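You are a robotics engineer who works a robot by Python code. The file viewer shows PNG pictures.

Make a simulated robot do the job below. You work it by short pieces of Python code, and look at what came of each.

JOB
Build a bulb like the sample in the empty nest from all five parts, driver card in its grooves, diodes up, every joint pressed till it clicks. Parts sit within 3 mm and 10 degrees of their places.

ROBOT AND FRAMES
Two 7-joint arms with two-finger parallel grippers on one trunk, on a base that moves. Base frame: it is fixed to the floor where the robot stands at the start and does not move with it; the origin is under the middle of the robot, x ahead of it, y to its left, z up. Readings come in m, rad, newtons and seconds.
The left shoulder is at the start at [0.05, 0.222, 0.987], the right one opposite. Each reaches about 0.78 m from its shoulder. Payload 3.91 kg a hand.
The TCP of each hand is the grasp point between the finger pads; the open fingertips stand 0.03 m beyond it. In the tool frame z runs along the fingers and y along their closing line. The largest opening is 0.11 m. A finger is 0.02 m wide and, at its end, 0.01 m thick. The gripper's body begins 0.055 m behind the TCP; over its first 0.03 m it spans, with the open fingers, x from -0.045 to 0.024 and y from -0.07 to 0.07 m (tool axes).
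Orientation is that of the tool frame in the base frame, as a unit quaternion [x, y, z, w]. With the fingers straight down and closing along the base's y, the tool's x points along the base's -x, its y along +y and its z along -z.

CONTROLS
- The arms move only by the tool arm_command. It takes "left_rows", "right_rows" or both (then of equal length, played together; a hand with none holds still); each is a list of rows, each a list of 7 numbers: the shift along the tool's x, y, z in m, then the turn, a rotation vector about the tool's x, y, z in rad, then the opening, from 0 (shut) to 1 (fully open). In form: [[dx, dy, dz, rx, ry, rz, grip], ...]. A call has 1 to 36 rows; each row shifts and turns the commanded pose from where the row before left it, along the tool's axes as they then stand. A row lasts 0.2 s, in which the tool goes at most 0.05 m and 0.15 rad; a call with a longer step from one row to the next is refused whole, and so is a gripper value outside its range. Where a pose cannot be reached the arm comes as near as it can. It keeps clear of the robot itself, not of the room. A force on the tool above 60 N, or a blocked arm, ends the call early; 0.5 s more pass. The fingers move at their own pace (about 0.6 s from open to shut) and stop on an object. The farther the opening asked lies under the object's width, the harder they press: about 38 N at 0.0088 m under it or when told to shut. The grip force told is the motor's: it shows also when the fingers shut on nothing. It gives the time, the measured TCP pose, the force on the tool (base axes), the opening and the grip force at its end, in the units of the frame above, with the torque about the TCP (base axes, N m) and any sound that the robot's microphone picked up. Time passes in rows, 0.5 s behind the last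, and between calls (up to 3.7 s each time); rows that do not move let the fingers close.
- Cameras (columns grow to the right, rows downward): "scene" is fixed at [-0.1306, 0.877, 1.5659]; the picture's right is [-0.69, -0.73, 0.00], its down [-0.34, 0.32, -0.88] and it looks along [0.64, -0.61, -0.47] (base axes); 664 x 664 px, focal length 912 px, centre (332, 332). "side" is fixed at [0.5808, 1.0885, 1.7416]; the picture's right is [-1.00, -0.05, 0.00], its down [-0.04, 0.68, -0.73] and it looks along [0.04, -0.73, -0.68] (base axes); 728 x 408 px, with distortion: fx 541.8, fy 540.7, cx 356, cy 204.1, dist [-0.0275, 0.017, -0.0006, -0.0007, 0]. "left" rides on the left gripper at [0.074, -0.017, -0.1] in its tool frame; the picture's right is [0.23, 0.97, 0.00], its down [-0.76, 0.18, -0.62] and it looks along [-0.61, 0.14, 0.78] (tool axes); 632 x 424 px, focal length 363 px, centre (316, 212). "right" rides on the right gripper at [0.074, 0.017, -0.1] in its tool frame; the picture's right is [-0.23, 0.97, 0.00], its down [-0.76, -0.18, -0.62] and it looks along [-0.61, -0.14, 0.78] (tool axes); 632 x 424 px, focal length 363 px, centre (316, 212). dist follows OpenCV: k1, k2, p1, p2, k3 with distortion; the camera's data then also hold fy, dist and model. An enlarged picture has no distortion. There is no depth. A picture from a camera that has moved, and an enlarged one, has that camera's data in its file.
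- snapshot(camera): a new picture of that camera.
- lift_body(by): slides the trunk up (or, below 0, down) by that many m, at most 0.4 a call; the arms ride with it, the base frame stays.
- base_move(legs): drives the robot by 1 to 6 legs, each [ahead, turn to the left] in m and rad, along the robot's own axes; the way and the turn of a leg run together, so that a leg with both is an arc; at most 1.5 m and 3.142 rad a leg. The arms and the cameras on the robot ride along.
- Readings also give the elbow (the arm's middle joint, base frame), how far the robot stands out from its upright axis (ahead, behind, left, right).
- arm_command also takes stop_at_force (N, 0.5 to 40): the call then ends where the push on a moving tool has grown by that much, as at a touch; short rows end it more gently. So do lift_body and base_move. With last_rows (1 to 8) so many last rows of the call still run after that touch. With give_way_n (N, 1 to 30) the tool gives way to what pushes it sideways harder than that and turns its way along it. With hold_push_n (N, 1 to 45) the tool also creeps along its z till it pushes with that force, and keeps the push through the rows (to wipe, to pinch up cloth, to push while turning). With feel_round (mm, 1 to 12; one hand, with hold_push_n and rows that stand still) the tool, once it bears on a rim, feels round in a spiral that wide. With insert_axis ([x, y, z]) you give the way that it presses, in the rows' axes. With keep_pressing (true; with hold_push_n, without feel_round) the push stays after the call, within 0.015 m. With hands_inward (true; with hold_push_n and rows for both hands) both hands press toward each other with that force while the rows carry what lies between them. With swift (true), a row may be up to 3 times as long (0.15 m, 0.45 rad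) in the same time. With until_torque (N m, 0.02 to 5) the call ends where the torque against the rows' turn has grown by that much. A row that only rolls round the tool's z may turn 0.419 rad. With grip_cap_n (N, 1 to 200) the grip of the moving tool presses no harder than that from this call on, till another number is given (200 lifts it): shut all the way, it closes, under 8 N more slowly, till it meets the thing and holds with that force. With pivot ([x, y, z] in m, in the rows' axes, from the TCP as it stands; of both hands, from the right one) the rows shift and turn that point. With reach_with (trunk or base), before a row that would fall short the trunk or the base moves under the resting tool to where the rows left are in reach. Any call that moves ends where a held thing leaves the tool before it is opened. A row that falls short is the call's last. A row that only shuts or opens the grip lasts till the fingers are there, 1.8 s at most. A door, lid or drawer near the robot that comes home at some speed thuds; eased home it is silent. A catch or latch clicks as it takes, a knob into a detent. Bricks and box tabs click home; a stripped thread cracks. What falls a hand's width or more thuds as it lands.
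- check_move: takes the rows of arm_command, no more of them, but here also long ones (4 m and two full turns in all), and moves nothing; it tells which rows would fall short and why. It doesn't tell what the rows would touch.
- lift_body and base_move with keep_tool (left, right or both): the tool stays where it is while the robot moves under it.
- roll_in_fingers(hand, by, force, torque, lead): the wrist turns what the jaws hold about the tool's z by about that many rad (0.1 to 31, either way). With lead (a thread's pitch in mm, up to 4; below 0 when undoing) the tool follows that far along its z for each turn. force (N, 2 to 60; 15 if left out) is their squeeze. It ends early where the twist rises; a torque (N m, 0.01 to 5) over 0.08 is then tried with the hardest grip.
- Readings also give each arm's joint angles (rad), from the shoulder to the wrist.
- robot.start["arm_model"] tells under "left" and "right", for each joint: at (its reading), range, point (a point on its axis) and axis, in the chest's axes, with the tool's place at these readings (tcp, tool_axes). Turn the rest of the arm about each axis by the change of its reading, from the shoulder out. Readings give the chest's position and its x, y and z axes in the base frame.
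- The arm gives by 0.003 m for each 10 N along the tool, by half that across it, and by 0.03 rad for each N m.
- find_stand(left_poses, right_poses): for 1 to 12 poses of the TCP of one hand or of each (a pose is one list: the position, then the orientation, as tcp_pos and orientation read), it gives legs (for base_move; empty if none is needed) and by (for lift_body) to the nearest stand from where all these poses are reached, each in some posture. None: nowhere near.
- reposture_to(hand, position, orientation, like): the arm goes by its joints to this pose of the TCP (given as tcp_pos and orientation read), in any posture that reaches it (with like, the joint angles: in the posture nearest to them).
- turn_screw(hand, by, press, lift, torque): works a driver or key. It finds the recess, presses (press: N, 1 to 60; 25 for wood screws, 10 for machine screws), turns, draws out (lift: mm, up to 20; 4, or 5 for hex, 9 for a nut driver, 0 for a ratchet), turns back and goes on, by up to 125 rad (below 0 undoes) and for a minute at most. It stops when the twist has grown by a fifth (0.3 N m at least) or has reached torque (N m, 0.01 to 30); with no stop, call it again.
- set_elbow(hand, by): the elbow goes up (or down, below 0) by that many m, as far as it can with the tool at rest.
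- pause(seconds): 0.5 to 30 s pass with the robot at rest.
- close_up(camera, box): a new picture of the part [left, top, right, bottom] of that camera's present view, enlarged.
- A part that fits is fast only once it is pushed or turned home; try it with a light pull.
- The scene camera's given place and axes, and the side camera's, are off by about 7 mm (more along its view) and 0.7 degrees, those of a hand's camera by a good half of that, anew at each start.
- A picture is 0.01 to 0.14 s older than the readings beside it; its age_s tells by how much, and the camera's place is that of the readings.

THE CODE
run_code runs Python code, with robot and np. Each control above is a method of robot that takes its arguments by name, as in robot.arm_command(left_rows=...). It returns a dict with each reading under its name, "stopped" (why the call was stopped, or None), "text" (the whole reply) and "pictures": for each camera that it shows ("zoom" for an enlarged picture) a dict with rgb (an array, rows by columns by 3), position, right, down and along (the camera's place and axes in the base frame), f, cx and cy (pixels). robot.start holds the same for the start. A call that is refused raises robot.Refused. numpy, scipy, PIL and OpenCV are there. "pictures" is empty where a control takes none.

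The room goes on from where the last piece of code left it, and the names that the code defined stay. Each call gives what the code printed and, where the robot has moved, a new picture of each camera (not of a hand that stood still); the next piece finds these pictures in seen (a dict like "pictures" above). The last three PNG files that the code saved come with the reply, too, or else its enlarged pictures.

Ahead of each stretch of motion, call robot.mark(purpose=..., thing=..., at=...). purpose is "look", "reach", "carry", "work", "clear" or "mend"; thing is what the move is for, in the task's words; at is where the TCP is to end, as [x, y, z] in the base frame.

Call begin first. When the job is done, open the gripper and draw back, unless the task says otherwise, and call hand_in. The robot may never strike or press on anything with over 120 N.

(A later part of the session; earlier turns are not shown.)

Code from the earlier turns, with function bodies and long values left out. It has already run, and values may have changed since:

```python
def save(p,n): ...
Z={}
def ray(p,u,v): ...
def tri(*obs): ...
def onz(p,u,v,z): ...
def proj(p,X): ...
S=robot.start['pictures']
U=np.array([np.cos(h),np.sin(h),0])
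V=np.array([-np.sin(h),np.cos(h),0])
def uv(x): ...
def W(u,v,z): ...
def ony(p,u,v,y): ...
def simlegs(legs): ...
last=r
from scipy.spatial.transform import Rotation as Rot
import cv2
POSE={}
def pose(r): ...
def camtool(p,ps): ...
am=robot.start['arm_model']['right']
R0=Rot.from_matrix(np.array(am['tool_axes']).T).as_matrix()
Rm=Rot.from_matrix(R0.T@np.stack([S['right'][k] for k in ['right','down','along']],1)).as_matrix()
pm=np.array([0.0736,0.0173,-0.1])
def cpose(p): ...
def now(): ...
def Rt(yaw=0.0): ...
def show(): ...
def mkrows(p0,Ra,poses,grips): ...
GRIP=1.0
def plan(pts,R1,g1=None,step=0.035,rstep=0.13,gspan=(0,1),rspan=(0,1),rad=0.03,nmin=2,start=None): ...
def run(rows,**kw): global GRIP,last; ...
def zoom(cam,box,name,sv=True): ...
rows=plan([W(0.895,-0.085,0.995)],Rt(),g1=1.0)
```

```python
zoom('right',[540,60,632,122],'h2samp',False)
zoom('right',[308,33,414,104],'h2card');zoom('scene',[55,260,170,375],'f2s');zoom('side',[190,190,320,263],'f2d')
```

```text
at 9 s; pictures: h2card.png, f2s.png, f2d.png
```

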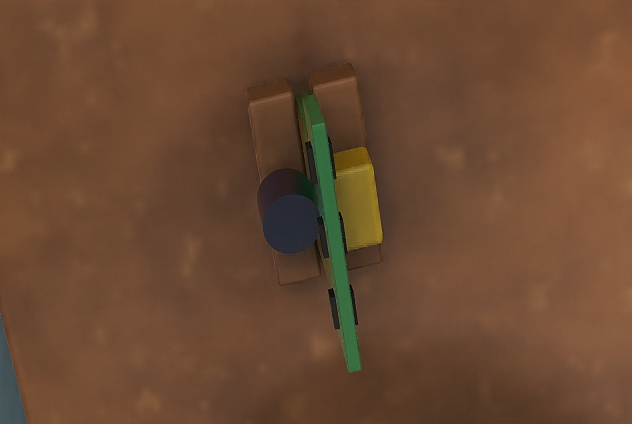

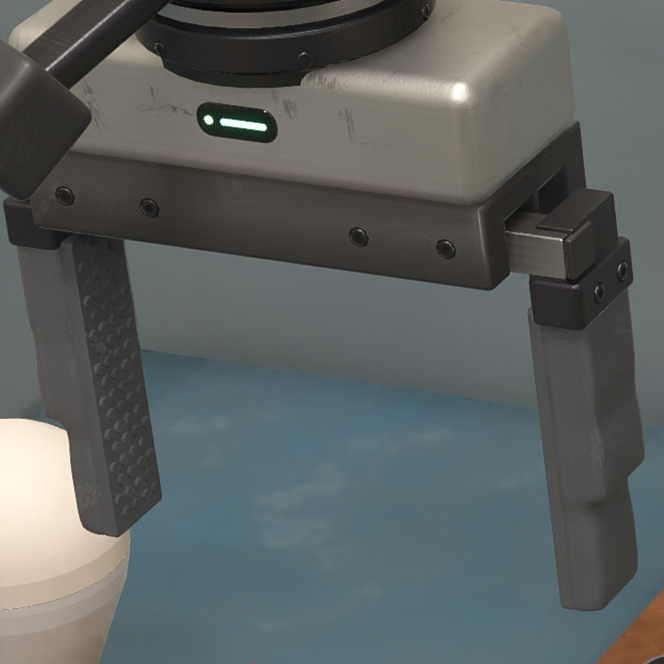

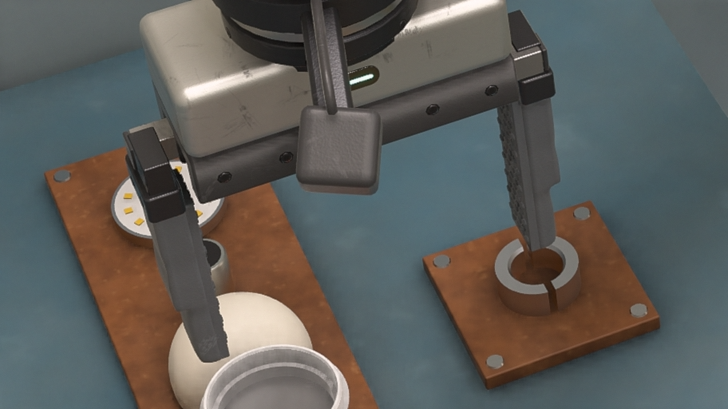

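```python
from scipy.optimize import least_squares
for n in ['z1','sA','sB','sC','f0sr','f0sl','f1s']:Z[n]['cam']='scene'
for n in ['z2','dA','dB','dC','f0dr','f1d']:Z[n]['cam']='side'
for n in ['h1','h1z','h2','r0a','r0b']:Z[n]['cam']='right'
OB={'n1':[('sB',375,346),('dB',447.5,202.5),('h2nest',514.5,329.5)],
'n2':[('sB',597,384),('dB',598,151),('h2nest',232,380)],
'n3':[('sB',509,518),('dB',659.5,255),('h2nest',112,142)],
'n4':[('sB',278,477),('dB',504.5,310),('h2nest',423,79.5),('h1z',25.5,40)],
'b1':[('sB',135,59),('dB',39.5,111)],
'b2':[('sB',364,95),('dB',214,55.5)],
'b3':[('sA',225.5,646.5),('dA',538.5,395),('h1z',479,111.5)],
'b4':[('z1',150.5,492),('z2',395,354.5),('h1z',577.5,287.5)],
'nest':[('sB',438,388),('dB',549.5,205),('h2nest',311,277.5)],
'knob':[('sB',185.5,107.5),('dB',151,123.5),('h2cap',345.5,354.5)],
'cap':[('sB',93.5,174),('dB',188.5,195),('h2cap',321.5,171)],
'cardfar':[('sA',204,338),('dA',368,245),('h2card',354.5,371.5)],
'cardnear':[('sA',143,405),('dA',391,305),('h2card',318,125)],
'samp':[('sC',146,487),('dC',270,351),('h2',604,101.5)],
}
# tool points: body screws (sx, +-y1/y2, sz); finger corners
TO={('s',1,0):[('f2s',149.5,207.5),('f2d',286.5,157),('h2',453.5,323.5),('f1s',339,119),('f0sr',337,305)],
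('s',-1,0):[('f2s',358.5,237),('f2d',432.5,110),('h2',83.5,371),('f0sr',479,232)],
('s',1,1):[('f2s',65,195.5),('f2d',225,177),('f1s',277.5,174),('f0sr',277.5,336.5)],
('s',-1,1):[('f2s',446,248.5),('f2d',491.5,90),('f0sr',534,202)],
('f',1,-1):[('r0a',350,96),('f0sr',438,576),('f1s',553,312),('f2s',561,607)],
('f',-1,-1):[('r0a',431,239),('f0sr',360,545),('f1s',474,297)],
('f',1,1):[('r0b',157,75),('f2s',119,537)],
('f',-1,1):[('r0b',153,258),('f2s',162,498)],
}
CAMS=['scene','side','right'];CAL={c:np.zeros(6) for c in CAMS};DP={}
def fix(n,cal=None):
    p=Z[n] if isinstance(n,str) else n;c=(cal or CAL)[p['cam']]
    Rc=Rot.from_matrix(np.stack([p[k] for k in ['right','down','along']],1)).as_matrix()
    R2=Rc@Rot.from_rotvec(c[3:]).as_matrix()
    q=dict(p);q['position']=p['position']+Rc@c[:3];q['right'],q['down'],q['along']=R2.T
    return q
def BA(verbose=True):
    global CAL,PT,TP
    names=list(OB);X0=[tri(*[(fix(n),u,v) for n,u,v in OB[k]])[0] for k in names]
    x0=np.r_[np.concatenate([CAL[c] for c in CAMS]),0.024,0.03,0.055,-0.065,0.01,0.03,np.concatenate(X0)]
    def res(x,lab=None):
        cal={c:x[6*i:6*i+6] for i,c in enumerate(CAMS)};F={};out=[]
        def ob(X,n,u,v,k,sg):
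            if n not in F:F[n]=fix(n,cal)
            p=F[n];d=(X-p['position'])@p['along'];e=(proj(p,X)-[u,v])*d/p['f']
            out.extend(e/np.hypot(sg,0.8*d/p['f']))
            if lab is not None:lab.append((k,n,np.round(e*1000,2)))
        for i,k in enumerate(names):
            for n,u,v in OB[k]:ob(x[24+3*i:27+3*i],n,u,v,k,0.0002)
        for k,o in TO.items():
            T=np.array([x[18],k[1]*x[19+k[2]],x[21]]) if k[0]=='s' else np.array([k[1]*x[22],k[2]*0.055,x[23]])
            for n,u,v in o:ob(POSE[n][0]+POSE[n][1]@T,n,u,v,k,0.0003)
        for c,s in zip(CAMS,[1,1,.55]):out.extend(cal[c]/(s*np.array([.007,.007,.012,.012,.012,.012])))
        out.extend([(x[22]-.01)/.0005,(x[23]-.03)/.0005])
        zs=np.array([x[26+3*i] for i,k in enumerate(names) if k in('n1','n2','n3','n4')]);out.extend((zs-zs.mean())/.0001)
        zs=np.array([x[26+3*i] for i,k in enumerate(names) if k in('b1','b2','b3','b4')]);out.extend((zs-zs.mean())/.0001)
        return np.array(out)
    s=least_squares(res,x0,x_scale=0.001,loss='soft_l1');x=s.x;lab=[];res(x,lab)
    CAL={c:x[6*i:6*i+6] for i,c in enumerate(CAMS)};PT={k:x[24+3*i:27+3*i] for i,k in enumerate(names)};TP=x[18:24]
    print('cost',s.cost,CAL,TP)
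    for k in names:print(k,uv(PT[k]))
    for l in lab:
        if verbose or np.abs(l[2]).max()>0.5:print(l)
BA()
```

```text
cost 26.654403076418106 {'scene': array([-0.0001,  0.0031,  0.0103, -0.0092, -0.0026,  0.0041]), 'side': array([-0.0032,  0.0037, -0.0041,  0.0034, -0.0006,  0.0033]), 'right': array([ 0.0028,  0.0009,  0.0145, -0.0014, -0.0023,  0.0008])} [ 0.0231  0.0251  0.0458 -0.0636  0.0097  0.03  ]
n1 [ 0.8297 -0.2533  0.7898]
n2 [ 0.7638 -0.2532  0.7898]
n3 [ 0.7637 -0.1874  0.7897]
n4 [ 0.8296 -0.1875  0.7898]
b1 [ 0.9644 -0.3829  0.7878]
b2 [ 0.8887 -0.383   0.7878]
b3 [ 0.8883 -0.0579  0.7878]
b4 [ 0.964  -0.0579  0.7878]
nest [ 0.7966 -0.2203  0.8032]
knob [ 0.9261 -0.3396  0.8017]
cap [ 0.9261 -0.2801  0.8135]
cardfar [ 0.926  -0.1257  0.8204]
cardnear [ 0.9262 -0.0961  0.8207]
samp [ 1.1188 -0.1877  0.7897]
('n1', 'sB', array([-0.02,  0.15]))
('n1', 'dB', array([-0.07, -0.  ]))
('n1', 'h2nest', array([-0.02,  0.08]))
('n2', 'sB', array([0.  , 0.15]))
('n2', 'dB', array([0.03, 0.05]))
('n2', 'h2nest', array([0.04, 0.09]))
('n3', 'sB', array([-0.14, -0.03]))
('n3', 'dB', array([-0.03,  0.02]))
('n3', 'h2nest', array([-0.11,  0.09]))
('n4', 'sB', array([-0.01, -0.1 ]))
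('n4', 'dB', array([-0.04,  0.02]))
('n4', 'h2nest', array([ 0.05, -0.06]))
('n4', 'h1z', array([-0.03, -0.16]))
('b1', 'sB', array([0.03, 0.15]))
('b1', 'dB', array([-0.1 , -0.09]))
('b2', 'sB', array([-0.07,  0.06]))
('b2', 'dB', array([ 0.04, -0.18]))
('b3', 'sA', array([-0.1 , -0.08]))
('b3', 'dA', array([-0.06,  0.15]))
('b3', 'h1z', array([-0.15, -0.27]))
('b4', 'z1', array([-0.49, -0.32]))
('b4', 'z2', array([0.14, 0.04]))
('b4', 'h1z', array([-0.08, -0.18]))
('nest', 'sB', array([-0.14,  0.14]))
('nest', 'dB', array([0.13, 0.17]))
('nest', 'h2nest', array([-0.01,  0.36]))
('knob', 'sB', array([0.03, 0.02]))
('knob', 'dB', array([ 0.16, -0.05]))
('knob', 'h2cap', array([ 0.09, -0.01]))
('cap', 'sB', array([-0.02, -0.05]))
('cap', 'dB', array([-0.08,  0.51]))
('cap', 'h2cap', array([-0.07,  0.1 ]))
('cardfar', 'sA', array([0.14, 0.04]))
('cardfar', 'dA', array([-0.25, -0.35]))
('cardfar', 'h2card', array([ 0.  , -0.15]))
('cardnear', 'sA', array([-0.23,  0.29]))
('cardnear', 'dA', array([ 0.55, -1.49]))
('cardnear', 'h2card', array([0.1 , 0.06]))
('samp', 'sC', array([ 0.31, -0.06]))
('samp', 'dC', array([-0.04,  0.12]))
('samp', 'h2', array([ 0.87, -0.62]))
(('s', 1, 0), 'f2s', array([ 0.15, -0.13]))
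(('s', 1, 0), 'f2d', array([-0.06,  0.07]))
(('s', 1, 0), 'h2', array([-0.05, -0.01]))
(('s', 1, 0), 'f1s', array([0.01, 0.39]))
(('s', 1, 0), 'f0sr', array([ 0.24, -0.01]))
(('s', -1, 0), 'f2s', array([ 0.06, -0.19]))
(('s', -1, 0), 'f2d', array([ 0.07, -0.15]))
(('s', -1, 0), 'h2', array([0.03, 0.06]))
(('s', -1, 0), 'f0sr', array([-0.06, -0.11]))
(('s', 1, 1), 'f2s', array([ 0.15, -0.09]))
(('s', 1, 1), 'f2d', array([-0.12,  0.1 ]))
(('s', 1, 1), 'f1s', array([0.05, 0.19]))
(('s', 1, 1), 'f0sr', array([ 0.11, -0.02]))
(('s', -1, 1), 'f2s', array([ 0.02, -0.04]))
(('s', -1, 1), 'f2d', array([0.03, 0.12]))
(('s', -1, 1), 'f0sr', array([0.06, 0.07]))
(('f', 1, -1), 'r0a', array([0.39, 0.11]))
(('f', 1, -1), 'f0sr', array([-0.04, -0.29]))
(('f', 1, -1), 'f1s', array([0.05, 0.23]))
(('f', 1, -1), 'f2s', array([-0.59, -0.31]))
(('f', -1, -1), 'r0a', array([0.5 , 0.03]))
(('f', -1, -1), 'f0sr', array([-0.24, -0.12]))
(('f', -1, -1), 'f1s', array([-0.39,  0.35]))
(('f', 1, 1), 'r0b', array([-0.53, -0.  ]))
(('f', 1, 1), 'f2s', array([ 0.43, -0.2 ]))
(('f', -1, 1), 'r0b', array([-0.49, -0.31]))
(('f', -1, 1), 'f2s', array([ 0.81, -0.36]))
at 9 s; pictures: none, as the robot has not moved
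```

```python
OB['cardnear']=[('sA',143,405),('h2card',318,125)];OB['samp']=OB['samp'][:2];BA(False)
def circfit(obs,c0,r0,fixz=None):
    def res(x):
        z=x[2] if fixz is None else fixz
        o=[]
        for n,pts in obs.items():
            p=fix(n);t=np.linspace(0,2*np.pi,1441)
            C=proj(p,W(x[0],x[1],z)+x[3]*(np.outer(np.cos(t),U)+np.outer(np.sin(t),V)))
            for q in pts:
                i=np.argmin(np.linalg.norm(C[:-1]-q,axis=1));d=C[i+1]-C[i];d/=np.linalg.norm(d);e=np.array(q)-C[i];o.append(d[0]*e[1]-d[1]*e[0])
        return o
    s=least_squares(res,np.r_[c0,r0],x_scale=.001,diff_step=1e-5);return s.x,np.round(s.fun,1)
print('nest out',circfit({'h2nest':[(223,273),(399,282),(303,208),(320,346)],'sB':[(371,392),(505,386),(438,425),(438,352)]},[.7966,-.2203,.803],.018))
print('nest in top',circfit({'h2nest':[(250,274),(372,281),(305,230),(315,326)]},[.7966,-.2203,.803],.012,0.803))
print('cap top',circfit({'h2cap':[(261,176),(382,166),(325,127),(318,215)]},[.926,-.28,.8135],.012,0.8133))
print('hous rim',circfit({'h2hous':[(137,262),(492,230),(325,91),(303,407)],'sA':[(161,200),(390,169),(290,122),(258,247)],'dA':[(253,149),(398,128),(335,82),(315,194)]},[.926,-.17,.84],.026))
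print('plate',circfit({'h2cap':[(211,335),(471,315),(348,235),(270,406)],'sB':[(103,131),(272,123),(192,86),(183,170)]},[.926,-.3396,.795],.026))
def overlay(n,circs,out=None,pts=()):
    p=fix(n);im=cv2.resize(p['rgb'],None,fx=1.5,fy=1.5,interpolation=cv2.INTER_CUBIC);t=np.linspace(0,2*np.pi,73)
    cols=[(255,0,0),(0,200,0),(0,0,255),(255,0,255),(0,200,200)]
    for i,(u,v,z,r) in enumerate(circs):
        C=(proj(p,W(u,v,z)+r*(np.outer(np.cos(t),U)+np.outer(np.sin(t),V)))+.0)*1.5
        for q in C:cv2.circle(im,(int(round(q[0])),int(round(q[1]))),1,cols[i%5],-1)
    for X in pts:
        q=proj(p,X)*1.5;cv2.drawMarker(im,(int(round(q[0])),int(round(q[1]))),(255,0,0),cv2.MARKER_CROSS,9,1)
    save(im,(out or n+'_o')+'.png')
def side(n,u,v,ax):
    # radius and height at which a silhouette ray passes a vertical axis
    o,d=ray(fix(n),u,v);o=uv(o);d=uv(d);t=(np.array(ax)-o[:2])@d[:2]/(d[:2]@d[:2]);x=o+t*d
    return np.round([np.linalg.norm(x[:2]-ax),x[2]],4)
print('cap sil',side('h2cap',246,120,[.9261,-.2801]),side('h2cap',375,110,[.9261,-.2801]),side('sA',454,60,[.9261,-.2801]),side('sA',540,70,[.9261,-.2801]))
```

```text
cost 20.0289444635556 {'scene': array([ 0.0002,  0.0034,  0.0103, -0.009 , -0.0029,  0.0042]), 'side': array([-0.0031,  0.004 , -0.0046,  0.0036, -0.0006,  0.0034]), 'right': array([ 0.0028,  0.0009,  0.0146, -0.0015, -0.0024,  0.0007])} [ 0.0232  0.0251  0.0458 -0.0635  0.0097  0.03  ]
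n1 [ 0.8297 -0.2532  0.7899]
n2 [ 0.7639 -0.2531  0.7899]
n3 [ 0.7637 -0.1874  0.7899]
n4 [ 0.8296 -0.1874  0.7899]
b1 [ 0.9645 -0.3829  0.7879]
b2 [ 0.8887 -0.3829  0.7879]
b3 [ 0.8883 -0.0578  0.7879]
b4 [ 0.964  -0.0579  0.7879]
nest [ 0.7966 -0.2202  0.8033]
knob [ 0.9261 -0.3393  0.8019]
cap [ 0.9261 -0.2798  0.8137]
cardfar [ 0.926  -0.1257  0.8205]
cardnear [ 0.9259 -0.0959  0.8213]
samp [ 1.1189 -0.1872  0.7901]
(('f', 1, -1), 'f2s', array([-0.57, -0.3 ]))
(('f', -1, 1), 'f2s', array([ 0.85, -0.32]))
nest out (array([ 0.7966, -0.2204,  0.8032,  0.0179]), array([-0.1,  0.1,  0.4, -0.3, -0.2,  0.5, -0.8,  0. ]))
nest in top (array([ 0.7965, -0.2204,  0.8046,  0.0124]), array([-0.1, -0.1,  0.1,  0.1]))
cap top (array([ 0.9261, -0.2802,  0.8135,  0.0102]), array([ 0.1,  0.1, -0.1, -0.1]))
hous rim (array([ 0.926 , -0.1653,  0.8394,  0.0271]), array([-0.5, -1.7,  1.1,  1. ,  0.1,  0.3,  2. ,  1.1, -0.3, -3. ,  0.2,
        1.3]))
plate (array([ 0.926 , -0.3392,  0.7952,  0.0248]), array([-0.4, -0.1,  0.6,  0.6, -0.1,  0.1, -0.6, -0.8]))
cap sil [0.0108 0.7972] [0.0112 0.8015] [0.011  0.8085] [0.0108 0.8026]
at 9 s; pictures: none, as the robot has not moved
```

```python
robot.mark(purpose='reach',thing='screw cap',at=W(0.9261,-0.280,0.8345).tolist())
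rows=plan([W(0.9261,-0.280,0.915),W(0.9261,-0.280,0.862)],Rt(),g1=0.40,rad=0.05);print(len(rows),robot.check_move(right_rows=rows)['text'])
run(rows)
def around(cam,X,half,name,sv=True):
    p=robot.snapshot(camera=cam)['pictures'][cam];p['cam']=cam;q=proj(fix(p),X);H,Wd=p['rgb'].shape[:2]
    hw=max(half*p['f']/((X-p['position'])@p['along'])*Wd/H,Wd/12);hh=hw*H/Wd
    cx=np.clip(q[0],hw,Wd-hw);cy=np.clip(q[1],hh,H-hh)
    return zoom(cam,[cx-hw,cy-hh,cx+hw,cy+hh],name,sv)
around('right',W(.926,-.28,.82),.04,'h3cap');around('scene',W(.926,-.28,.83),.04,'s3');around('right',W(.926,-.34,.80),.05,'h3plate')
```

```text
10 every row is in reach
time_s: 11.8
right_tcp_pos: [0.9418, 0.2138, 0.8626]
right_orientation: [0.504, 0.864, 0.0, 0.0]
right_ft_force: [-0.4, 0.5, -0.3]
right_torque: [0.0, -0.02, 0.0]
right_finger_gap: 0.0441
right_grip_force: 0.0
right_joint angles: [1.909, 1.016, -1.892, 1.204, -1.396, 1.604, -1.417]
right_elbow: [0.7042, 0.0497, 1.0392]
right joints allow a turn about the tool's z of: [4.363, -1.571]
chest position: [0.2895, 0.3521, 0.9878]
read uvz [ 0.9248 -0.2783  0.8626] F uvz [-0.1015  0.6322 -0.3   ] elbow [ 0.6372 -0.3039  1.0392]
tcp uvz [ 0.9215 -0.2794  0.8625] rot err(uvz) [ 0.0015 -0.0025  0.0008]
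at 12 s; pictures: scene, right, side, h3cap.png, s3.png, h3plate.png
```

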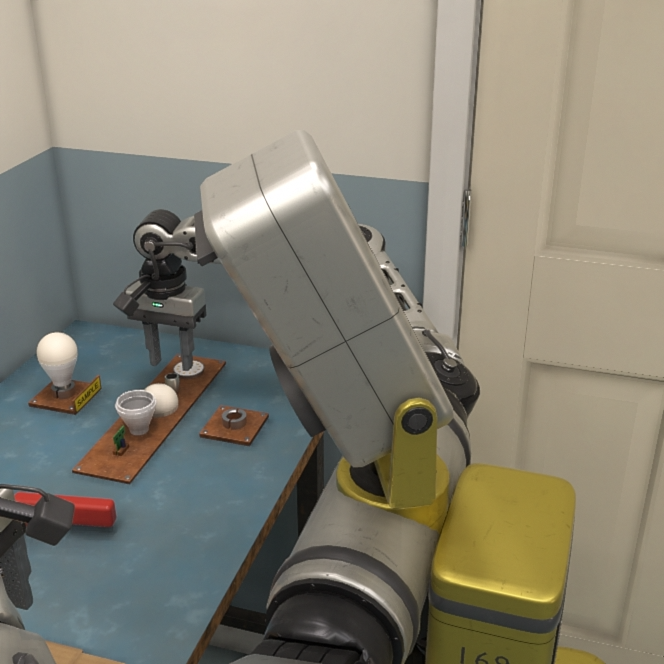

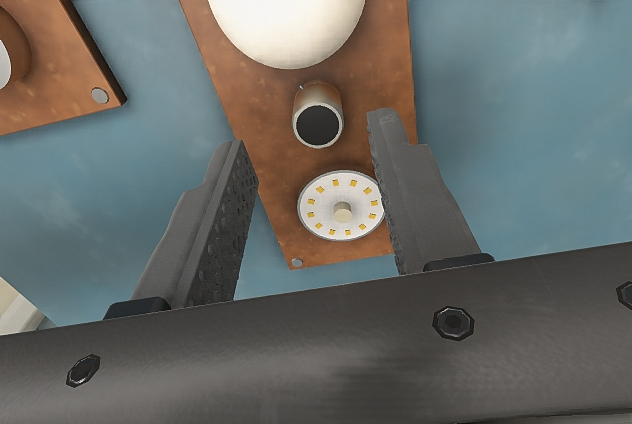

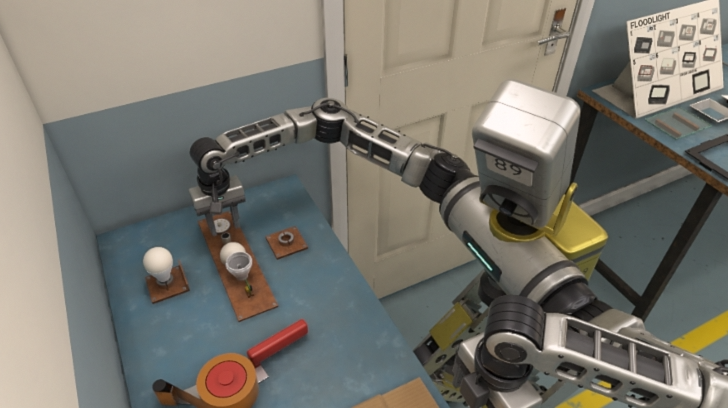

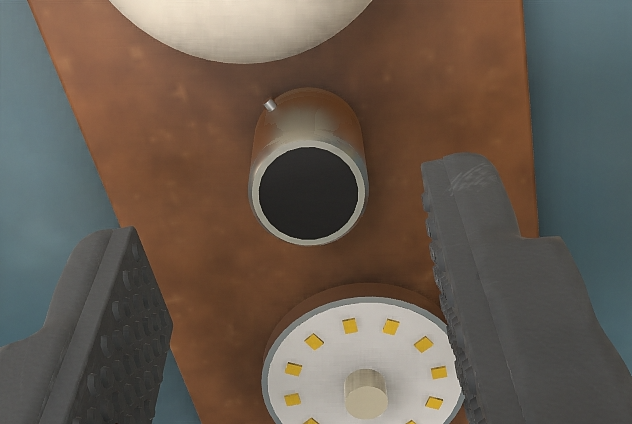

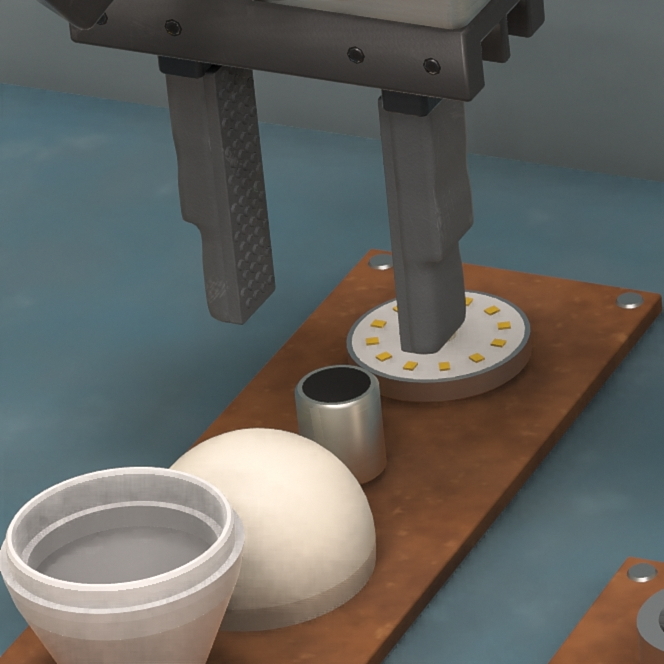

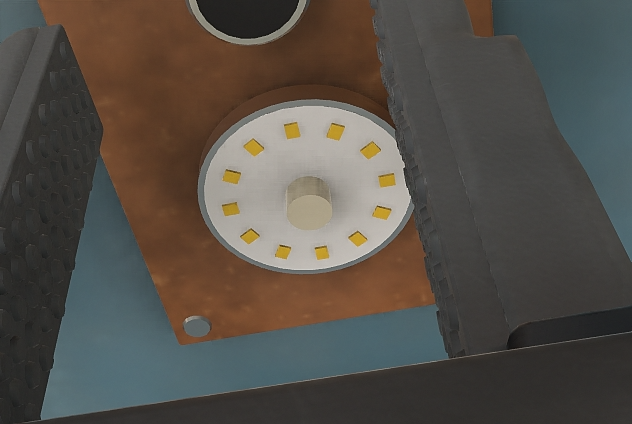

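```python
show();print(uv(POSE['h3cap'][0]),uv(POSE['s3'][0]),uv(cpose(seen['right'])[0]),uv(cpose(last['pictures']['right'])[0]) if 'right' in last['pictures'] else None)
r=robot.snapshot(camera='right');print(r['text'])
print(proj(fix('h3cap'),PT['cap']),proj(fix('h3cap'),PT['knob']),proj(fix('h3plate'),PT['b2']))
t,R=POSE['s3'];print([proj(fix('s3'),t+R@np.array([TP[0],y,TP[3]])) for y in [TP[1],-TP[1],-TP[2]]])
around('right',W(.926,-.275,.80),.018,'h3pin');around('right',PT['n1'],.018,'h3n1')
around('side',W(.926,-.28,.83),.04,'d3')
```

```text
tcp uvz [ 0.9215 -0.2794  0.8625] rot err(uvz) [ 0.0015 -0.0025  0.0008]
[ 0.9215 -0.2794  0.8625] [ 0.9215 -0.2794  0.8625] [ 0.9215 -0.2794  0.8625] None
taken
[315.8939 194.8026] [372.1138 405.2015] [202.9555 330.4827]
[array([182.3469,  35.806 ]), array([364.9838,  62.7871]), array([441.3398,  74.0672])]
at 12 s; pictures: h3pin.png, h3n1.png, d3.png
```

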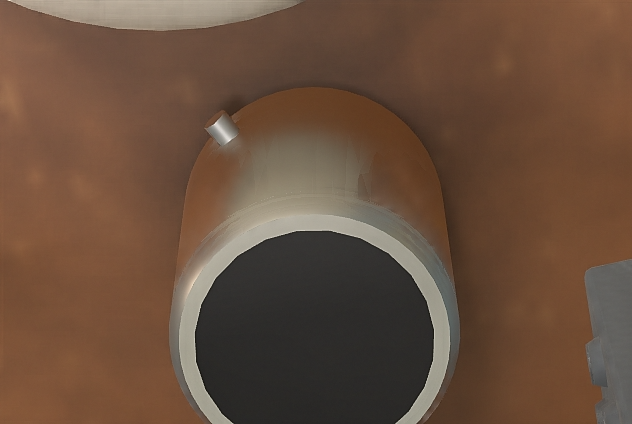

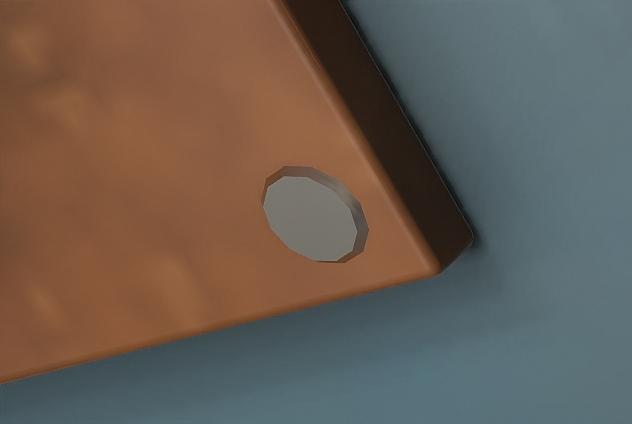

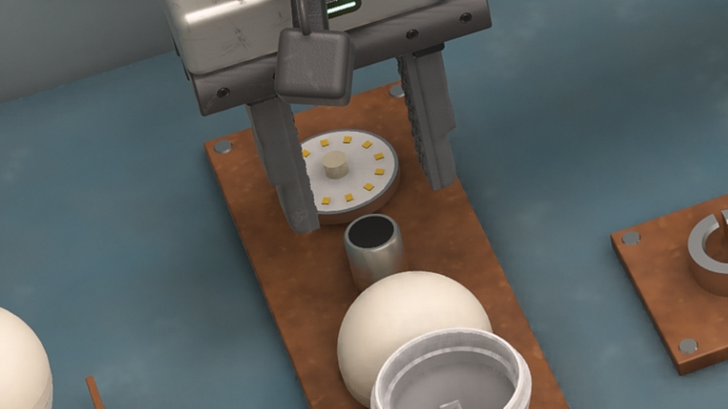

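```python
from scipy import ndimage as ndi
STOP={};PRI={};HP={}
def addstop(s,names,rd,cp):
    for n in names:STOP[n]=s
    a=pose(rd);PRI[s]=((a[0]+cp[0])/2,Rot.from_matrix(np.stack([a[1],cp[1]])).mean().as_matrix());HP.setdefault(s,PRI[s])
addstop(0,['f0sr','f0dr','r0a','r0b'],robot.start,POSE['f0sr'])
addstop(1,['h1','h1z','f1s','f1d'],{'right_tcp_pos':[0.6588,0.5138,1.0398],'right_orientation':[-0.25,0.968,0.001,0.0]},POSE['h1'])
addstop(2,[n for n in Z if n.startswith(('h2','f2'))],{'right_tcp_pos':[0.821,0.369,0.9939],'right_orientation':[0.504,0.864,0.0,-0.003]},POSE['h2'])
addstop(3,[n for n in Z if n.startswith('h3')]+['s3','d3'],last,POSE['s3'])
def toolpt(k,tp=None):
    tp=TP if tp is None else tp
    if k[0]=='s':return np.array([tp[0],k[1]*tp[1+k[2]],tp[3]])
    return np.array([k[1]*tp[4],k[2]*(k[3] if len(k)>3 else 0.055),tp[5]])
def find_disc(n,X,R=0.003):
    p=fix(n);im=cv2.GaussianBlur(p['rgb'],(0,0),1.0).astype(float);t=np.linspace(0,2*np.pi,24,endpoint=False)
    C=proj(p,X+R*(np.outer(np.cos(t),U)+np.outer(np.sin(t),V)));A=cv2.contourArea(C.astype(np.float32));q=proj(p,X)
    ratio=(im[...,0]+1)/(im[...,2]+1);m=ndi.binary_opening((ratio<1.3)&(ratio>0.6),iterations=2);L,k=ndi.label(m);best=None
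    for i in range(1,k+1):
        mm=L==i;a=mm.sum()
        if 0.5*A<a<1.6*A:
            c=np.array(ndi.center_of_mass(mm))[::-1]
            if np.linalg.norm(c-q)<2.2*np.sqrt(A/np.pi)+3:best=mm
    if best is None:return None
    core=ndi.binary_erosion(best,iterations=max(1,int(np.sqrt(A)/6)));col=np.median(im[core],0)
    ring=ndi.binary_dilation(best,iterations=6)&~ndi.binary_dilation(best,iterations=3);bg=np.median(im[ring],0)
    thr=np.linalg.norm(col-bg)*(0.22 if A>1200 else 0.4)
    m=(np.linalg.norm(im-col,axis=2)<thr)&ndi.binary_dilation(best,iterations=3);m=ndi.binary_opening(ndi.binary_fill_holes(m),iterations=max(1,int(np.sqrt(A)/10)))
    if m.sum()<0.5*A:return None
    return np.array(ndi.center_of_mass(m))[::-1]+0.5
def find_screws(n,ps):
    p=fix(n);g=cv2.GaussianBlur(p['rgb'].astype(np.float32).mean(2),(0,0),0.8);t,R=ps;out={};maps={}
    a=np.linspace(0,2*np.pi,24,endpoint=False);o=np.arange(-24,24.1,0.5);ox,oy=np.meshgrid(o,o)
    for k in [('s',1,0),('s',-1,0),('s',1,1),('s',-1,1)]:
        T=toolpt(k);q=proj(p,t+R@T)
        if not(20<q[0]<g.shape[1]-20 and 15<q[1]<g.shape[0]-15):continue
        def ringv(r):
            C=proj(p,t+(T+r*np.stack([0*a,np.cos(a),np.sin(a)],1))@R.T)-0.5
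            return np.stack([ndi.map_coordinates(g,[c[1]+oy,c[0]+ox],order=1,mode='nearest') for c in C])
        maps[k]=(q,np.clip(ringv(.0029)-ringv(.0021),-25,25).mean(0))
    tot=sum(m for q,m in maps.values());i=np.unravel_index(np.argmax(tot),tot.shape)
    for k,(q,m) in maps.items():
        w=np.where((abs(ox-ox[i])<=4)&(abs(oy-oy[i])<=4),m,-99);sc=w.max();w=np.clip(w-0.85*sc,0,None)
        if sc>9:out[k]=(q+[(w*ox).sum()/w.sum(),(w*oy).sum()/w.sum()],sc)
    return out
for n in ['f2s','f2d','s3','d3','f1s','f0sr']:print(n,find_screws(n,HP[STOP[n]]))
for k in ['n1','n2','n3','n4','b1','b2','b3','b4','samp']:
    for n,u,v in OB[k]:print(k,n,u,v,find_disc(n,PT[k]))
print(find_disc('h3n1',PT['n1']),find_disc('h3plate',PT['b2']))
```

```text
f2s {('s', 1, 0): (array([149.5126, 207.6429]), np.float32(16.406023)), ('s', -1, 0): (array([358.7651, 236.687 ]), np.float32(19.041819)), ('s', 1, 1): (array([ 65.074 , 195.6903]), np.float32(19.488083)), ('s', -1, 1): (array([446.3143, 248.8105]), np.float32(20.83829))}
f2d {('s', 1, 0): (array([286.3934, 157.3754]), np.float32(11.219257)), ('s', -1, 0): (array([432.6822, 109.3783]), np.float32(18.836723)), ('s', 1, 1): (array([224.642 , 177.2121]), np.float32(17.116072)), ('s', -1, 1): (array([491.5311,  90.1837]), np.float32(18.208471))}
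s3 {('s', 1, 0): (array([173.4431,  27.6988]), np.float32(14.637694)), ('s', -1, 0): (array([355.9983,  54.652 ]), np.float32(19.389278)), ('s', -1, 1): (array([432.1585,  66.139 ]), np.float32(18.571842))}
d3 {('s', -1, 0): (array([412.1274,  34.1914]), np.float32(17.669868)), ('s', 1, 1): (array([223.4224,  92.5359]), np.float32(14.337935)), ('s', -1, 1): (array([465.7085,  17.7028]), np.float32(16.835667))}
f1s {('s', 1, 0): (array([338.02  , 119.7935]), np.float32(9.763885)), ('s', 1, 1): (array([275.6519, 173.4292]), np.float32(10.898932))}
f0sr {('s', 1, 1): (array([275.7307, 336.4207]), np.float32(10.962021))}
n1 sB 375 346 [375.4357 345.5964]
n1 dB 447.5 202.5 [447.8375 202.3313]
n1 h2nest 514.5 329.5 [514.0915 329.5489]
n2 sB 597 384 None
n2 dB 598 151 [598.75   150.5556]
n2 h2nest 232 380 [231.7816 380.2825]
n3 sB 509 518 [509.0079 517.1444]
n3 dB 659.5 255 [660.0674 255.0337]
n3 h2nest 112 142 [112.0662 142.555 ]
n4 sB 278 477 [277.9271 476.0382]
n4 dB 504.5 310 [505.3132 309.9341]
n4 h2nest 423 79.5 [422.7816  79.665 ]
n4 h1z 25.5 40 [27.0072 40.3501]
b1 sB 135 59 None
b1 dB 39.5 111 [ 39.4706 110.4485]
b2 sB 364 95 [364.1513  93.9154]
b2 dB 214 55.5 [214.6032  54.5   ]
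b3 sA 225.5 646.5 [225.2103 646.3   ]
b3 dA 538.5 395 [538.2963 394.9954]
b3 h1z 479 111.5 [479.1383 111.3794]
b4 z1 150.5 492 [149.1167 491.2333]
b4 z2 395 354.5 [395.2   354.725]
b4 h1z 577.5 287.5 [578.3229 287.8854]
samp sC 146 487 None
samp dC 270 351 [270.1986 351.0455]
[310.5369 218.2971] [197.2742 327.6156]
at 12 s; pictures: none, as the robot has not moved
```

```python
SCR=['n1','n2','n3','n4','b1','b2','b3','b4']
for k in SCR:
    new=[]
    for n,u,v in OB[k]:
        q=find_disc(n,PT[k]);new.append((n,*q) if q is not None else (n,u,v-0.6))
    OB[k]=new
OB['n1'].append(('h3n1',310.5,218.6));OB['b2'].append(('h3plate',197.3,327.6));OB['cap'].append(('h3cap',308.5,193.7));OB['knob'].append(('h3cap',367,401.5))
for n in ['s3','d3']:
    for k,(q,sc) in find_screws(n,HP[3]).items():TO[k].append((n,*q))
def fix(n,cal=None,hp=None):
    p=Z[n] if isinstance(n,str) else n;c=(cal or CAL)[p['cam']]
    if p['cam']=='right' and isinstance(n,str) and n in STOP:
        t,R=(hp or HP)[STOP[n]];Rc=R@Rm;o=t+R@pm
    else:
        Rc=Rot.from_matrix(np.stack([p[k] for k in ['right','down','along']],1)).as_matrix();o=p['position']
    R2=Rc@Rot.from_rotvec(c[3:6]).as_matrix()
    q=dict(p);q['position']=o+Rc@c[:3];q['right'],q['down'],q['along']=R2.T
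    return q
def rerr(R):return uv(Rot.from_matrix(R@Rt().T).as_rotvec())
def BA(thr=0.5):
    global CAL,PT,TP
    names=list(OB);X0=[tri(*[(fix(n),u,v) for n,u,v in OB[k]])[0] for k in names];st=list(HP);o2=24+3*len(names)
    x0=np.r_[np.concatenate([CAL[c] for c in CAMS]),TP,np.concatenate(X0),np.concatenate([np.r_[HP[s][0]-PRI[s][0],Rot.from_matrix(HP[s][1]@PRI[s][1].T).as_rotvec()] for s in st])]
    def gethp(x):return {s:(PRI[s][0]+x[o2+6*i:o2+6*i+3],Rot.from_rotvec(x[o2+6*i+3:o2+6*i+6]).as_matrix()@PRI[s][1]) for i,s in enumerate(st)}
    def res(x,lab=None):
        cal={c:x[6*i:6*i+6] for i,c in enumerate(CAMS)};F={};out=[];hp=gethp(x)
        def ob(X,n,u,v,k,sg):
            if n not in F:F[n]=fix(n,cal,hp)
            p=F[n];d=(X-p['position'])@p['along'];e=(proj(p,X)-[u,v])*d/p['f']
            out.extend(e/np.hypot(sg,0.5*d/p['f']))
            if lab is not None:lab.append((k,n,np.round(e*1000,2)))
        for i,k in enumerate(names):
            for n,u,v in OB[k]:ob(x[24+3*i:27+3*i],n,u,v,k,0.0001 if k in SCR else .0002)
        for k,o in TO.items():
            T=toolpt(k,x[18:24])
            for n,u,v in o:ob(hp[STOP[n]][0]+hp[STOP[n]][1]@T,n,u,v,k,0.0001 if k[0]=='s' else .0003)
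        for c,s in zip(CAMS,[1,1,.55]):out.extend(cal[c]/(s*np.array([.007,.007,.015,.012,.012,.012])))
        out.extend([(x[22]-.01)/.0005,(x[23]-.03)/.0002])
        out.extend(x[o2:]/np.tile([.001]*3+[.002]*3,len(st)))
        for grp in (SCR[:4],SCR[4:]):
            zs=np.array([x[26+3*i] for i,k in enumerate(names) if k in grp]);out.extend((zs-zs.mean())/.00005)
        return np.array(out)
    s=least_squares(res,x0,x_scale=0.001,loss='soft_l1',f_scale=1.5,max_nfev=25);x=s.x;lab=[];res(x,lab)
    CAL={c:x[6*i:6*i+6] for i,c in enumerate(CAMS)};PT={k:x[24+3*i:27+3*i] for i,k in enumerate(names)};TP=x[18:24];HP.update(gethp(x))
    print('cost',s.cost,CAL,TP)
    for k in names:print(k,uv(PT[k]))
    for s in st:print('stop',s,uv(HP[s][0]),rerr(HP[s][1]),'vs reading',uv(HP[s][0]-PRI[s][0]))
    for l in lab:
        if np.abs(l[2]).max()>thr:print(l)
BA(0.35)
zt=PT['nest'][2]
a=[uv(onz(fix('h2nest'),u,v,zt)) for u,v in [(273.5,212),(289.5,208.5),(331.5,345.5),(347.5,343)]]
print(a);d=(a[0]+a[1]-a[2]-a[3]);print('slit yaw',np.degrees(np.arctan2(-d[0],d[1])),'width',np.linalg.norm(a[0]-a[1]))
c=uv(PT['cap'])
for z in [.790,.792,.794,.796,.798]:
    o=[]
    for q in [(214,119),(228,135)]:
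        x=uv(onz(fix('h3pin'),*q,z))-c;o+=[np.hypot(*x[:2]),np.degrees(np.arctan2(-x[0],x[1]))]
    print(z,np.array(o))
```

```text
cost 25.14697557881477 {'scene': array([ 0.0001,  0.0027,  0.0136, -0.0102, -0.0031,  0.0031]), 'side': array([-0.0023,  0.0049, -0.0001,  0.0039, -0.0019,  0.0015]), 'right': array([ 0.0028,  0.0011,  0.0149, -0.0005, -0.0027, -0.0003])} [ 0.0229  0.0251  0.0457 -0.0634  0.0096  0.03  ]
n1 [ 0.8297 -0.2533  0.789 ]
n2 [ 0.764  -0.2533  0.789 ]
n3 [ 0.7637 -0.1877  0.789 ]
n4 [ 0.8294 -0.1875  0.789 ]
b1 [ 0.9643 -0.3824  0.787 ]
b2 [ 0.8886 -0.3827  0.787 ]
b3 [ 0.8879 -0.0581  0.787 ]
b4 [ 0.9637 -0.0578  0.787 ]
nest [ 0.7967 -0.2204  0.8022]
knob [ 0.9264 -0.3397  0.8002]
cap [ 0.9262 -0.28    0.8121]
cardfar [ 0.9257 -0.1255  0.8195]
cardnear [ 0.9255 -0.0958  0.8204]
samp [ 1.1182 -0.1869  0.7888]
stop 0 [ 0.3323 -0.2306  1.0402] [0.0005 0.0002 1.0542] vs reading [ 0.001   0.0005 -0.0004]
stop 1 [0.8261 0.1209 1.0405] [0.001  0.0001 1.5607] vs reading [-0.0005 -0.0007  0.0002]
stop 2 [ 0.8949 -0.0837  0.9941] [0.0032 0.0029 0.0018] vs reading [-0.0007  0.0001 -0.0004]
stop 3 [ 0.9233 -0.2788  0.8635] [ 0.001  -0.0015 -0.0017] vs reading [0.0002 0.0001 0.0009]
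('cap', 'dB', array([-0.15,  0.55]))
(('f', 1, -1), 'f2s', array([-0.55, -0.21]))
(('f', -1, -1), 'r0a', array([ 0.37, -0.15]))
(('f', -1, 1), 'r0b', array([-0.25, -0.44]))
(('f', -1, 1), 'f2s', array([ 0.44, -0.23]))
[array([ 0.795 , -0.2028,  0.8022]), array([ 0.7984, -0.2027,  0.8022]), array([ 0.7948, -0.2384,  0.8022]), array([ 0.7983, -0.2384,  0.8022])]
slit yaw -0.356787561174998 width 0.003399051949037527
0.79 [ 0.0121 27.8838  0.0104 28.0352]
0.792 [ 0.0126 25.467   0.0109 25.2377]
0.794 [ 0.0131 23.2296  0.0114 22.6891]
0.796 [ 0.0136 21.1584  0.012  20.3664]
0.798 [ 0.0141 19.2404  0.0125 18.2477]
at 12 s; pictures: none, as the robot has not moved
```

```python
NS=[4]
def locate(add=True,quiet=False):
    global CUR
    s=NS[0];NS[0]+=1;hp=robot.snapshot(camera='right')['pictures']['right'];hp['cam']='right';Z[f'H{s}']=hp
    addstop(s,[f'H{s}'],last,cpose(hp));t,R=HP[s];wo=[];to=[]
    for cam in ['scene','side']:
        n=f'L{s}{cam}';around(cam,t+R@np.array([.023,0,-.063]),.06 if cam=='scene' else .04,n,False);STOP[n]=s
        for k,(q,sc) in find_screws(n,HP[s]).items():to.append((k,n,*q))
    for k in SCR:
        p=fix(f'H{s}');q=proj(p,PT[k])
        if (PT[k]-p['position'])@p['along']>0.05 and 14<q[0]<618 and 12<q[1]<330-q[0]*0.15-8:
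            n=f'L{s}{k}';around('right',PT[k],.015,n,False);STOP[n]=s;q=find_disc(n,PT[k])
            if q is not None:wo.append((k,n,*q))
    def mk(x):return (PRI[s][0]+x[:3],Rot.from_rotvec(x[3:]).as_matrix()@PRI[s][1])
    def res(x):
        h={s:mk(x)};out=[]
        for X,n,u,v in [(PT[k],n,u,v) for k,n,u,v in wo]+[(h[s][0]+h[s][1]@toolpt(k),n,u,v) for k,n,u,v in to]:
            p=fix(n,None,h);d=(X-p['position'])@p['along'];out.extend((proj(p,X)-[u,v])*d/p['f']/.00015)
        return np.r_[out,x/([.001]*3+[.002]*3)]
    o=least_squares(res,np.zeros(6),x_scale=.001,loss='soft_l1');o=least_squares(res,o.x,x_scale=.001,loss='cauchy',f_scale=2);HP[s]=mk(o.x);CUR=s;e=np.linalg.norm(o.fun[:-6].reshape(-1,2),axis=1)*.15
    if add:
        for (k,n,u,v),x in zip(wo+to,e):
            if x<0.7:(OB if k in OB else TO)[k].append((n,u,v))
    print('LOC',s,uv(HP[s][0]),'rot',rerr(HP[s][1]),'vs reading',uv(o.x[:3]),[k for k,*_ in wo],len(to),np.round(e,2))
    return HP[s]
def look(cam,X,half,name):
    z=around(cam,X,half,name);STOP[name]=CUR;return z
def run(rows,**kw):
    global last,GRIP
    r=robot.arm_command(right_rows=rows,**kw);last=r;GRIP=rows[-1][6]
    print('\n'.join(l for l in r['text'].split('\n') if not l.startswith(('left_','chest','stands','robot x','trunk','right joints','right_elbow','right_tcp','right_ori','right_ft'))))
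    print('read uvz',uv(np.array(r['right_tcp_pos'])),'F uvz',uv(np.array(r['right_ft_force'])),'elbow v %.3f'%(np.array(r['right_elbow'])@V),'\n')
    return r
cur=locate()
YAW=np.radians(24.8)
run(plan([W(0.9262,-0.280,0.846),W(0.9262,-0.280,0.8327)],Rt(YAW),g1=0.33,rspan=(0,.8),start=cur))
cur=locate()
look('right',W(.926,-.28,.81),.03,'a');look('scene',W(.926,-.28,.82),.04,'b')
```

```text
LOC 4 [ 0.9234 -0.2788  0.8635] rot [ 0.0021 -0.0015 -0.001 ] vs reading [0.0003 0.0001 0.0009] ['n1'] 6 [0.05 0.04 0.05 0.04 0.03 0.08 0.01]
time_s: 13.2
right_torque: [-0.02, 0.01, -0.04]
right_finger_gap: 0.0367
right_grip_force: 0.0
right_joint angles: [1.866, 1.007, -1.936, 1.196, -1.391, 1.525, -1.859]
read uvz [ 0.9287 -0.281   0.831 ] F uvz [-0.087   0.0493  0.5   ] elbow v -0.303 

LOC 5 [ 0.9273 -0.2808  0.833 ] rot [-0.0071  0.0011  0.4347] vs reading [-0.0014  0.0007  0.0026] [] 7 [0.06 0.12 0.15 0.12 0.2  0.17 0.16]
at 13 s; pictures: scene, right, side, a.png, b.png
```

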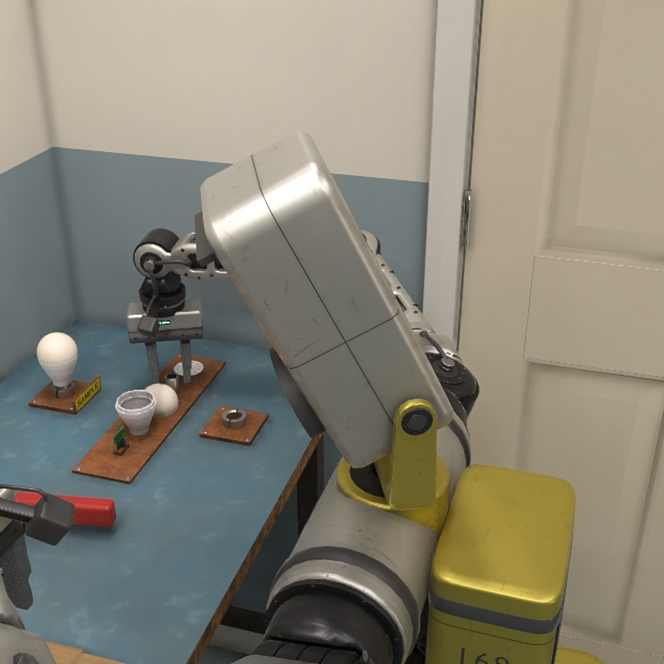

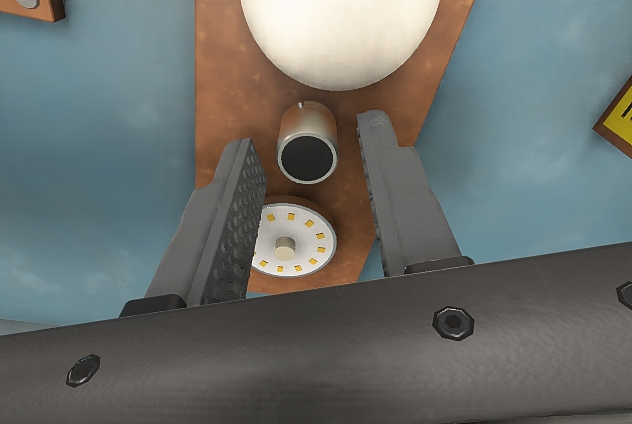

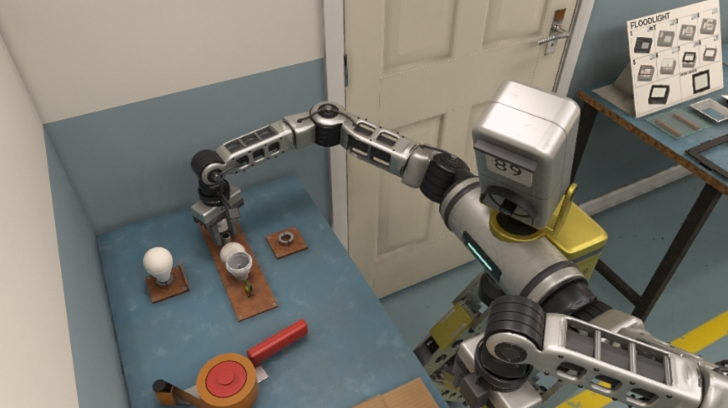

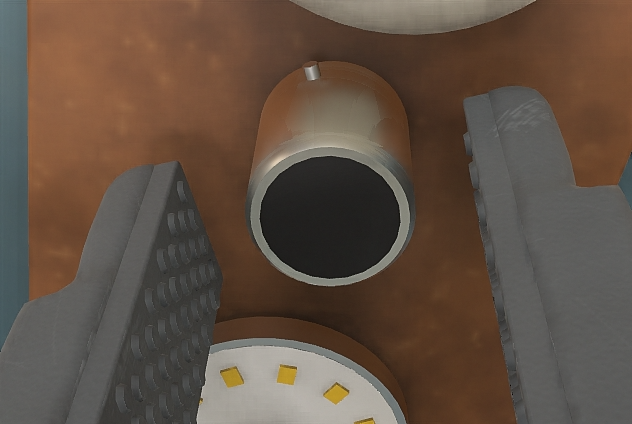

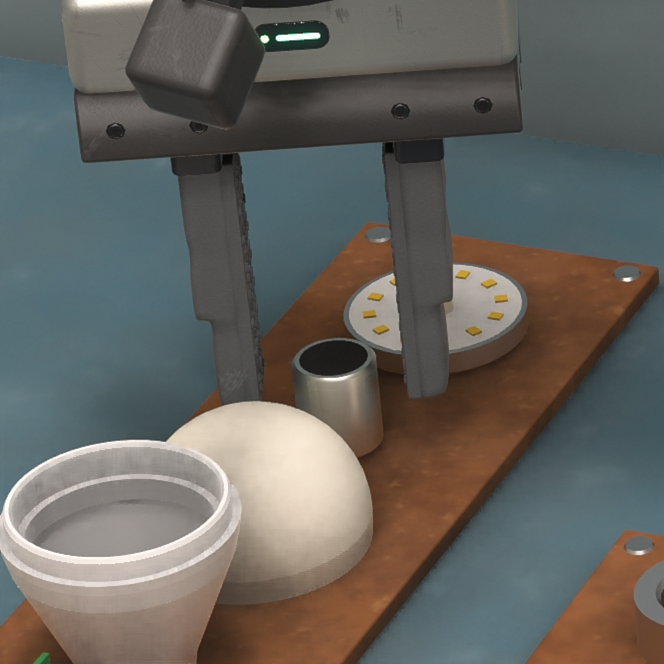

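```python
def intool(X,ps=None):
    t,R=ps or cur;return R.T@(X-t)
print('cap in tool',intool(onz(fix('a'),330.5,217,PT['cap'][2])))
run([[0,0,0,0,0,0,0.0]],grip_cap_n=20)
print(last['right_finger_gap'])
if 0.017<last['right_finger_gap']<0.024:
    robot.mark(purpose='carry',thing='screw cap',at=W(0.7967,-0.2204,0.835).tolist())
    run(plan([W(0.9273,-0.2808,0.875),W(0.7967,-0.2204,0.875),W(0.7967,-0.2204,0.857)],Rt(0),rspan=(.15,.9),start=cur,step=0.03))
cur=locate()
look('right',W(.7967,-.2204,.82),.03,'a');look('scene',W(.7967,-.2204,.82),.04,'b');look('side',W(.7967,-.2204,.82),.04,'c')
```

```text
cap in tool [ 0.0016 -0.0001  0.0209]
time_s: 14.3
right_mean force: [0.09, 0.13, -0.01]
right_torque: [0.01, -0.04, -0.01]
right_finger_gap: 0.0208
right_grip_force: 17.9
right_joint angles: [1.866, 1.007, -1.936, 1.196, -1.391, 1.525, -1.859]
read uvz [ 0.9285 -0.281   0.831 ] F uvz [-0.5916 -1.044  -0.5   ] elbow v -0.303 

0.0208
time_s: 16.3
right_torque: [0.0, -0.01, 0.01]
right_finger_gap: 0.0208
right_grip_force: 18.1
right_joint angles: [2.019, 1.384, -1.876, 1.925, -1.445, 1.665, -1.044]
read uvz [ 0.7992 -0.2224  0.8539] F uvz [0.1479 0.261  0.    ] elbow v -0.350 

LOC 6 [ 0.7983 -0.2219  0.8552] rot [ 0.0059 -0.0032 -0.0039] vs reading [-0.0009  0.0003  0.0007] ['n3'] 7 [0.05 0.07 0.14 0.13 0.05 0.09 0.07 0.09]
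at 16 s; pictures: scene, right, side, a.png, b.png, c.png
```

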